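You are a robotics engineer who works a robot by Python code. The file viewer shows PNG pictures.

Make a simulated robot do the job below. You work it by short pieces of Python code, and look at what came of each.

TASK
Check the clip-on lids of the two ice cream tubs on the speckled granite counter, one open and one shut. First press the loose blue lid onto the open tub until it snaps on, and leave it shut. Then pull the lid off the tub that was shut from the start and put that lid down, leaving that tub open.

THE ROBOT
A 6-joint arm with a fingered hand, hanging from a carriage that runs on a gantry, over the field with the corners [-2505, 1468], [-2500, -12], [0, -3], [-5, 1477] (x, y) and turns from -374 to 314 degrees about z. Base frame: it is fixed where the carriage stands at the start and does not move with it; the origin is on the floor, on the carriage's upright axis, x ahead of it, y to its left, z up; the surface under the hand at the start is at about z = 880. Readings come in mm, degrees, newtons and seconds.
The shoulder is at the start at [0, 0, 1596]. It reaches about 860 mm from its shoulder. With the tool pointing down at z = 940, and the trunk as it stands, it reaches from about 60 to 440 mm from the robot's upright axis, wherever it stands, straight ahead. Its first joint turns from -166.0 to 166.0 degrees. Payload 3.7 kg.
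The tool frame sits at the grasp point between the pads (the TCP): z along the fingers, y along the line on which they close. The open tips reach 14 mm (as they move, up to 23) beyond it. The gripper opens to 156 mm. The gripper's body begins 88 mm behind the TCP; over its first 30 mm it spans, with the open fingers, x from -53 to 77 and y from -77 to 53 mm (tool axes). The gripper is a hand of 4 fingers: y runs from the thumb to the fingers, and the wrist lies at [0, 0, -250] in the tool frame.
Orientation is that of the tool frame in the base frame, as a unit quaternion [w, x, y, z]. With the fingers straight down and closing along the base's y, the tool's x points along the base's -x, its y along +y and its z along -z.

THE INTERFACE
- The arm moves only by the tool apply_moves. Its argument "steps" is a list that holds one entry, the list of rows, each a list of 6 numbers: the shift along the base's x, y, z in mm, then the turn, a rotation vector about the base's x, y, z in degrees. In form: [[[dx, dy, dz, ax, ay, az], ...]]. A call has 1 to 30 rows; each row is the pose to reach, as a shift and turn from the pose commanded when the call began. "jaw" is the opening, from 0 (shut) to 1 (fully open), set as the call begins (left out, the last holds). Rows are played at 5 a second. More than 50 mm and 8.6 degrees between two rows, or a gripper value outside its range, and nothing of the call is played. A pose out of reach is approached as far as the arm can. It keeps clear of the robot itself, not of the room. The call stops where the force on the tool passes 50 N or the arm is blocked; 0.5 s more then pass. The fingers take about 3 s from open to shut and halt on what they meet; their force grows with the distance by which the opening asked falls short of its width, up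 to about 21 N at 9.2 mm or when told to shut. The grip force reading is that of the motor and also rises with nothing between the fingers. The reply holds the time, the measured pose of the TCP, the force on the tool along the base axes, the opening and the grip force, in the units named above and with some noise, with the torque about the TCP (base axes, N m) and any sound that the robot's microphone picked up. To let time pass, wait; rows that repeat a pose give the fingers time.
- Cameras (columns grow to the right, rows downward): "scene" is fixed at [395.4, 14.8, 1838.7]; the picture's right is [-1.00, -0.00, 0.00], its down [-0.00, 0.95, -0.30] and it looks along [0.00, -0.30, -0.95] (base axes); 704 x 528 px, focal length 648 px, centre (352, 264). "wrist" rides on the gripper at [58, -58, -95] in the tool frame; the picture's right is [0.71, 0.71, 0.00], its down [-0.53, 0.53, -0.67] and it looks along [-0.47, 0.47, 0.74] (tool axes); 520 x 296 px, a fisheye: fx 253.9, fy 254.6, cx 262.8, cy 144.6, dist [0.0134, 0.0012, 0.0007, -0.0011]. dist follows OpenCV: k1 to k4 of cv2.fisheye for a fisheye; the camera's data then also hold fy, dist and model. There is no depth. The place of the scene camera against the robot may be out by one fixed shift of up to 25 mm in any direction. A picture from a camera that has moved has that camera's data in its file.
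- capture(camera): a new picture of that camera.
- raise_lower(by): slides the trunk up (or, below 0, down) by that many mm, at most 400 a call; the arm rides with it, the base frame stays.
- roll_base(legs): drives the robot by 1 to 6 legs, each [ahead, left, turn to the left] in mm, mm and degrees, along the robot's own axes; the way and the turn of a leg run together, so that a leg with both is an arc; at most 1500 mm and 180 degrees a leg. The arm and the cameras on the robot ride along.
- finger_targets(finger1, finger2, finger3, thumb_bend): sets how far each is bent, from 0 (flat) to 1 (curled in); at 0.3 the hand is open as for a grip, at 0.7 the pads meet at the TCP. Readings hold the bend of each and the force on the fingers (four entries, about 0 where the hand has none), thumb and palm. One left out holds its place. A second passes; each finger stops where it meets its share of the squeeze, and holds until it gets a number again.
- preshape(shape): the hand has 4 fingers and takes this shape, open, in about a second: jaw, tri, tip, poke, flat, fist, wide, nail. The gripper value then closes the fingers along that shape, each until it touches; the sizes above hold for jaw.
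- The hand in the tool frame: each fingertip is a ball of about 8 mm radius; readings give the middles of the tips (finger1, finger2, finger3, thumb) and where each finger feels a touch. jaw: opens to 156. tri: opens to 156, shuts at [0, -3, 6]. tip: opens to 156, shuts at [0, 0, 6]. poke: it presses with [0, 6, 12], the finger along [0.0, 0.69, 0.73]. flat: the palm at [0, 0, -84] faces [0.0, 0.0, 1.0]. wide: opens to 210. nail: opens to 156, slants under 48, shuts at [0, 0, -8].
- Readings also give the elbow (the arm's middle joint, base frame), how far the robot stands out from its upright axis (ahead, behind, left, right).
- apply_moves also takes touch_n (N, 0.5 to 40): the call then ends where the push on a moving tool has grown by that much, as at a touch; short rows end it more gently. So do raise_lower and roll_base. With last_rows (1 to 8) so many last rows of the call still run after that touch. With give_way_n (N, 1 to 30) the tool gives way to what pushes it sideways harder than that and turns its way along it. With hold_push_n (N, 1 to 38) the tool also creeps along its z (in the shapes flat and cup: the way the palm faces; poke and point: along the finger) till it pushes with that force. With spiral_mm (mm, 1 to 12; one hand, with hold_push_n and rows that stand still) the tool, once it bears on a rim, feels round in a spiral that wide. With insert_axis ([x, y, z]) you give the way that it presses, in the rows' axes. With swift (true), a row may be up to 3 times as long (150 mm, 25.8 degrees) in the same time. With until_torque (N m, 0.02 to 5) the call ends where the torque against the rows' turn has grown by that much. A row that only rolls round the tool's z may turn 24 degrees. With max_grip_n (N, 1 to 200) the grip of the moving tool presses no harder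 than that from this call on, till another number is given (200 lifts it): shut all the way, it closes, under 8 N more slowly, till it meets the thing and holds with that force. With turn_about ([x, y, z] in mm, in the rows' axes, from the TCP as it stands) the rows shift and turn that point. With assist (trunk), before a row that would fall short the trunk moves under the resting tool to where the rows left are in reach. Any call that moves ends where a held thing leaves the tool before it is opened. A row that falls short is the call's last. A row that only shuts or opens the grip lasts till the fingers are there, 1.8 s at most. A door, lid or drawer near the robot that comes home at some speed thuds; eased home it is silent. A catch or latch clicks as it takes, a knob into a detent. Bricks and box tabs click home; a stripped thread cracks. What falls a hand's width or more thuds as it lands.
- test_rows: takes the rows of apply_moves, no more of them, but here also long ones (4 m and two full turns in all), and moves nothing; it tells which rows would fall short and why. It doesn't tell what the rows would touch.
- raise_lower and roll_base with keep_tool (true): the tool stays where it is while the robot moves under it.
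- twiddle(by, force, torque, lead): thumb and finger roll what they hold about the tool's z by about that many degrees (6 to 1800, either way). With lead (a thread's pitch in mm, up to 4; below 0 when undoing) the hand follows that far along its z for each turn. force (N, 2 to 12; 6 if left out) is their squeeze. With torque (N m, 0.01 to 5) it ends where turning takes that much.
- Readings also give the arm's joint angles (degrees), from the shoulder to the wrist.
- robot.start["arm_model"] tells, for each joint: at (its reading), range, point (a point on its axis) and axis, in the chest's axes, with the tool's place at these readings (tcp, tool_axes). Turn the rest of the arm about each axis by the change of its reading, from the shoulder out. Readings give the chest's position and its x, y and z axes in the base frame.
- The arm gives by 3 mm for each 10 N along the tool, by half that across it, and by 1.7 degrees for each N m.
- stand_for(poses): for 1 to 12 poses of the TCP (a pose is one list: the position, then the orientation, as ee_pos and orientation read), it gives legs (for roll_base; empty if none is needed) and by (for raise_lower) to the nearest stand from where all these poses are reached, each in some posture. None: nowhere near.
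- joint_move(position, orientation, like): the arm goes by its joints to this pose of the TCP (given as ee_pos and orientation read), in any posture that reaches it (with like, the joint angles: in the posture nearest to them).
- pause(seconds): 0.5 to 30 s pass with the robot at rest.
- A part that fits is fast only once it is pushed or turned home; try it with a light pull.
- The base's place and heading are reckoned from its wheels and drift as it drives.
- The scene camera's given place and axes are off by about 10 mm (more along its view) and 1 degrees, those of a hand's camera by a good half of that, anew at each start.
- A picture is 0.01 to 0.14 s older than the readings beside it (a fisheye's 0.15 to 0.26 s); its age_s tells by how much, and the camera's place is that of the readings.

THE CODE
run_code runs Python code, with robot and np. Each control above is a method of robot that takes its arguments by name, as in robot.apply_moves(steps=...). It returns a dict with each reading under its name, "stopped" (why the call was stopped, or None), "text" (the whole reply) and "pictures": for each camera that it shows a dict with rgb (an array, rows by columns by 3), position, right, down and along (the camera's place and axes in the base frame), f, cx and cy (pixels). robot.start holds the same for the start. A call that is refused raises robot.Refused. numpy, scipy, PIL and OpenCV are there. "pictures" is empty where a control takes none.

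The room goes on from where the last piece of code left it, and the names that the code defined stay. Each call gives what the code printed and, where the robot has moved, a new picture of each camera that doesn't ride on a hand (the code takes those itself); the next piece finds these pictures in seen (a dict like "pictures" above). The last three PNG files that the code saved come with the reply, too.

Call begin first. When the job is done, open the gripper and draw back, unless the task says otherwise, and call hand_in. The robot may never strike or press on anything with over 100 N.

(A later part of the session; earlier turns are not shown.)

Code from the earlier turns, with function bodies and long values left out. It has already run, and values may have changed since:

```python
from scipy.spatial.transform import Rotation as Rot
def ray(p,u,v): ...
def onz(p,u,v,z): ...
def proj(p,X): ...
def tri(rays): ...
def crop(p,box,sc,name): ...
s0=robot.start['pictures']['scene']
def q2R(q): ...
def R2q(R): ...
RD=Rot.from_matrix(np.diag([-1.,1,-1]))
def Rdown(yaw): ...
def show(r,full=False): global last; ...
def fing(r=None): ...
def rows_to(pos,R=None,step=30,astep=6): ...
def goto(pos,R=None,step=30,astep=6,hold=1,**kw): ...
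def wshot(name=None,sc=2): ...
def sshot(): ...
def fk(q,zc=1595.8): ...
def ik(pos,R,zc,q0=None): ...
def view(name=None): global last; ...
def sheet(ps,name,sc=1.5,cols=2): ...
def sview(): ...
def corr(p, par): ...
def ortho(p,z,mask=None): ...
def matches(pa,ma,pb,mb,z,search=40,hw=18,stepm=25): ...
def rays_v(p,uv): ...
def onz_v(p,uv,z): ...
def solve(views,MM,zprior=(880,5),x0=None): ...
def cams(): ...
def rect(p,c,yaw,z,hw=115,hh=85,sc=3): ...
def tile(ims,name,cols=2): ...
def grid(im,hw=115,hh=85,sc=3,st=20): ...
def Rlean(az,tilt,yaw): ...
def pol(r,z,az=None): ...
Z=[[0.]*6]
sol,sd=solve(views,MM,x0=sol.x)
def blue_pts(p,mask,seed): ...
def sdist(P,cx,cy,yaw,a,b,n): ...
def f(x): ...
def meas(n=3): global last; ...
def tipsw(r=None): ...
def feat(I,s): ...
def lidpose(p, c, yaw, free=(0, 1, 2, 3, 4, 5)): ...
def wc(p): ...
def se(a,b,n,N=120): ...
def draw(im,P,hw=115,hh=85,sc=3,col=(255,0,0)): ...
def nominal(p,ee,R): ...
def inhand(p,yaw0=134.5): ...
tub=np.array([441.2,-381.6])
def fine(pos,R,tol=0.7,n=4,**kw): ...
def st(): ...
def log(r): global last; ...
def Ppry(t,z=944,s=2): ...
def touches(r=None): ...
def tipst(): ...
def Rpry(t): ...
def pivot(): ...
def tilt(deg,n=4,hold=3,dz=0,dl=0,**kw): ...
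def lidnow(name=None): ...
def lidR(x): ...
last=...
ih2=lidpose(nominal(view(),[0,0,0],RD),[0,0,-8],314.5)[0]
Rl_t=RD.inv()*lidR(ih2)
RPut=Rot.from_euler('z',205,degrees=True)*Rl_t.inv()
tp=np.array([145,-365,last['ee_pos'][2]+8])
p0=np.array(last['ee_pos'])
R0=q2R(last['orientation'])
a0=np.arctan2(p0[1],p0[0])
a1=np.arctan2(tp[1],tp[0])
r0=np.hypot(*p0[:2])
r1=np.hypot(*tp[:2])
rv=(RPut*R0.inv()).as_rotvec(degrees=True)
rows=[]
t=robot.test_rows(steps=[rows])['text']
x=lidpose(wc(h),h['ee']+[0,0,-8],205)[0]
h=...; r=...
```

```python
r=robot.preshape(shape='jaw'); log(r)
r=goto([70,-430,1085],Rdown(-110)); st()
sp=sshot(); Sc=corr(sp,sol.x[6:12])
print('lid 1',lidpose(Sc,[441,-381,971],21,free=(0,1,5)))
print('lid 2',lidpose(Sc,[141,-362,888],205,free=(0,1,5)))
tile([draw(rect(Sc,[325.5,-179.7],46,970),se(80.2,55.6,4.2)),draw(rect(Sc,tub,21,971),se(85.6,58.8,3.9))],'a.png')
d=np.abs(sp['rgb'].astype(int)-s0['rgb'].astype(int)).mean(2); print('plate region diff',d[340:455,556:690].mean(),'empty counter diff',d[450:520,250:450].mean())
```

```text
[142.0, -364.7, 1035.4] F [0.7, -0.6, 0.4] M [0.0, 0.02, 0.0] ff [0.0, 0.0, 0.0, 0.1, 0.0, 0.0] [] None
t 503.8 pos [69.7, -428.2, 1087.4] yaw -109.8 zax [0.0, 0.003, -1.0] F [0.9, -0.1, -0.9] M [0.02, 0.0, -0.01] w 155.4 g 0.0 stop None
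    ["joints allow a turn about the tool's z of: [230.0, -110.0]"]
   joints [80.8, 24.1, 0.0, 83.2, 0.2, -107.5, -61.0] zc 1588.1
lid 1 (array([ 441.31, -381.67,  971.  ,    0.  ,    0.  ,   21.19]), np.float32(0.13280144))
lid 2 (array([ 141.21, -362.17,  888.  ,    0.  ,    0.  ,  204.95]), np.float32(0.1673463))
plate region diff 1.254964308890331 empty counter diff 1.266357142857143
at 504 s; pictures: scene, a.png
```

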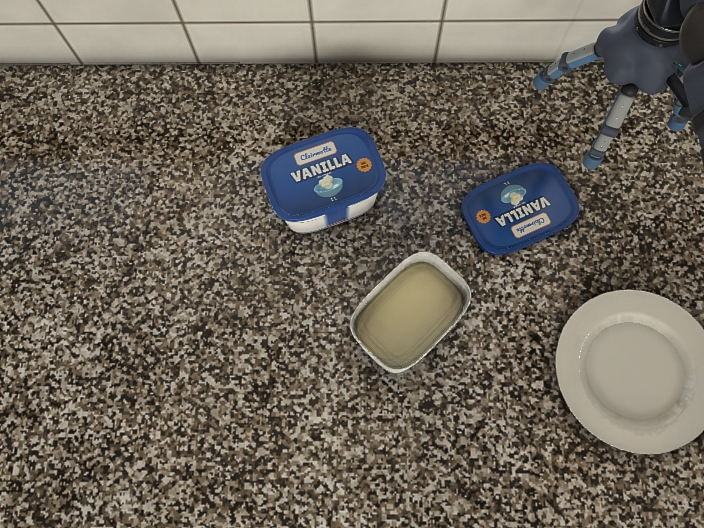

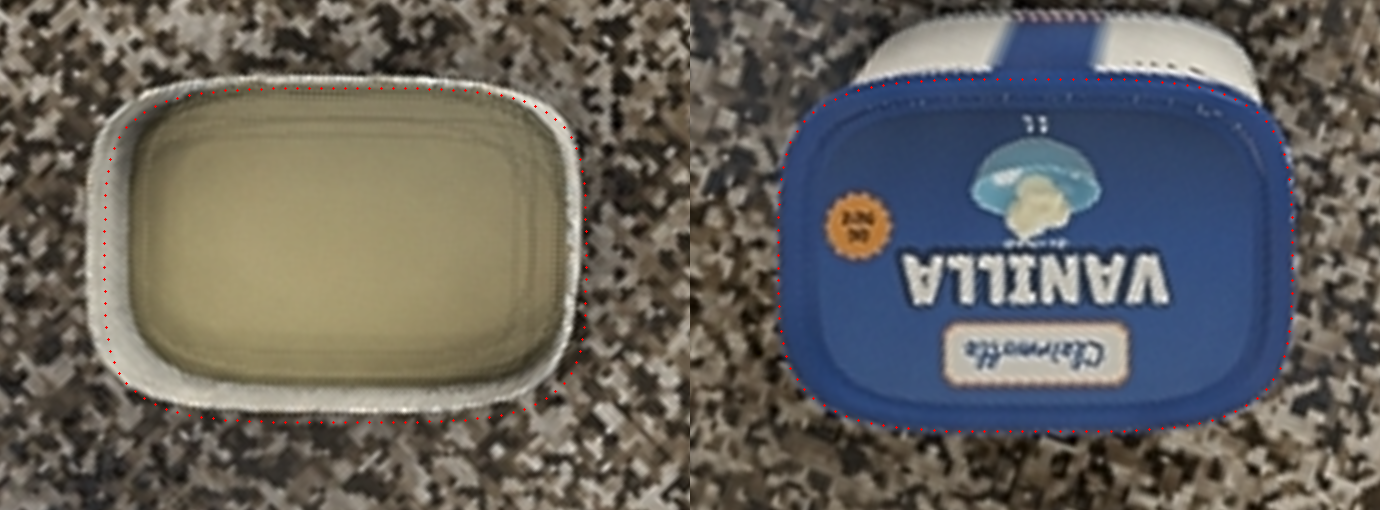

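Request:
hand_in()

```text
Handed in.
```

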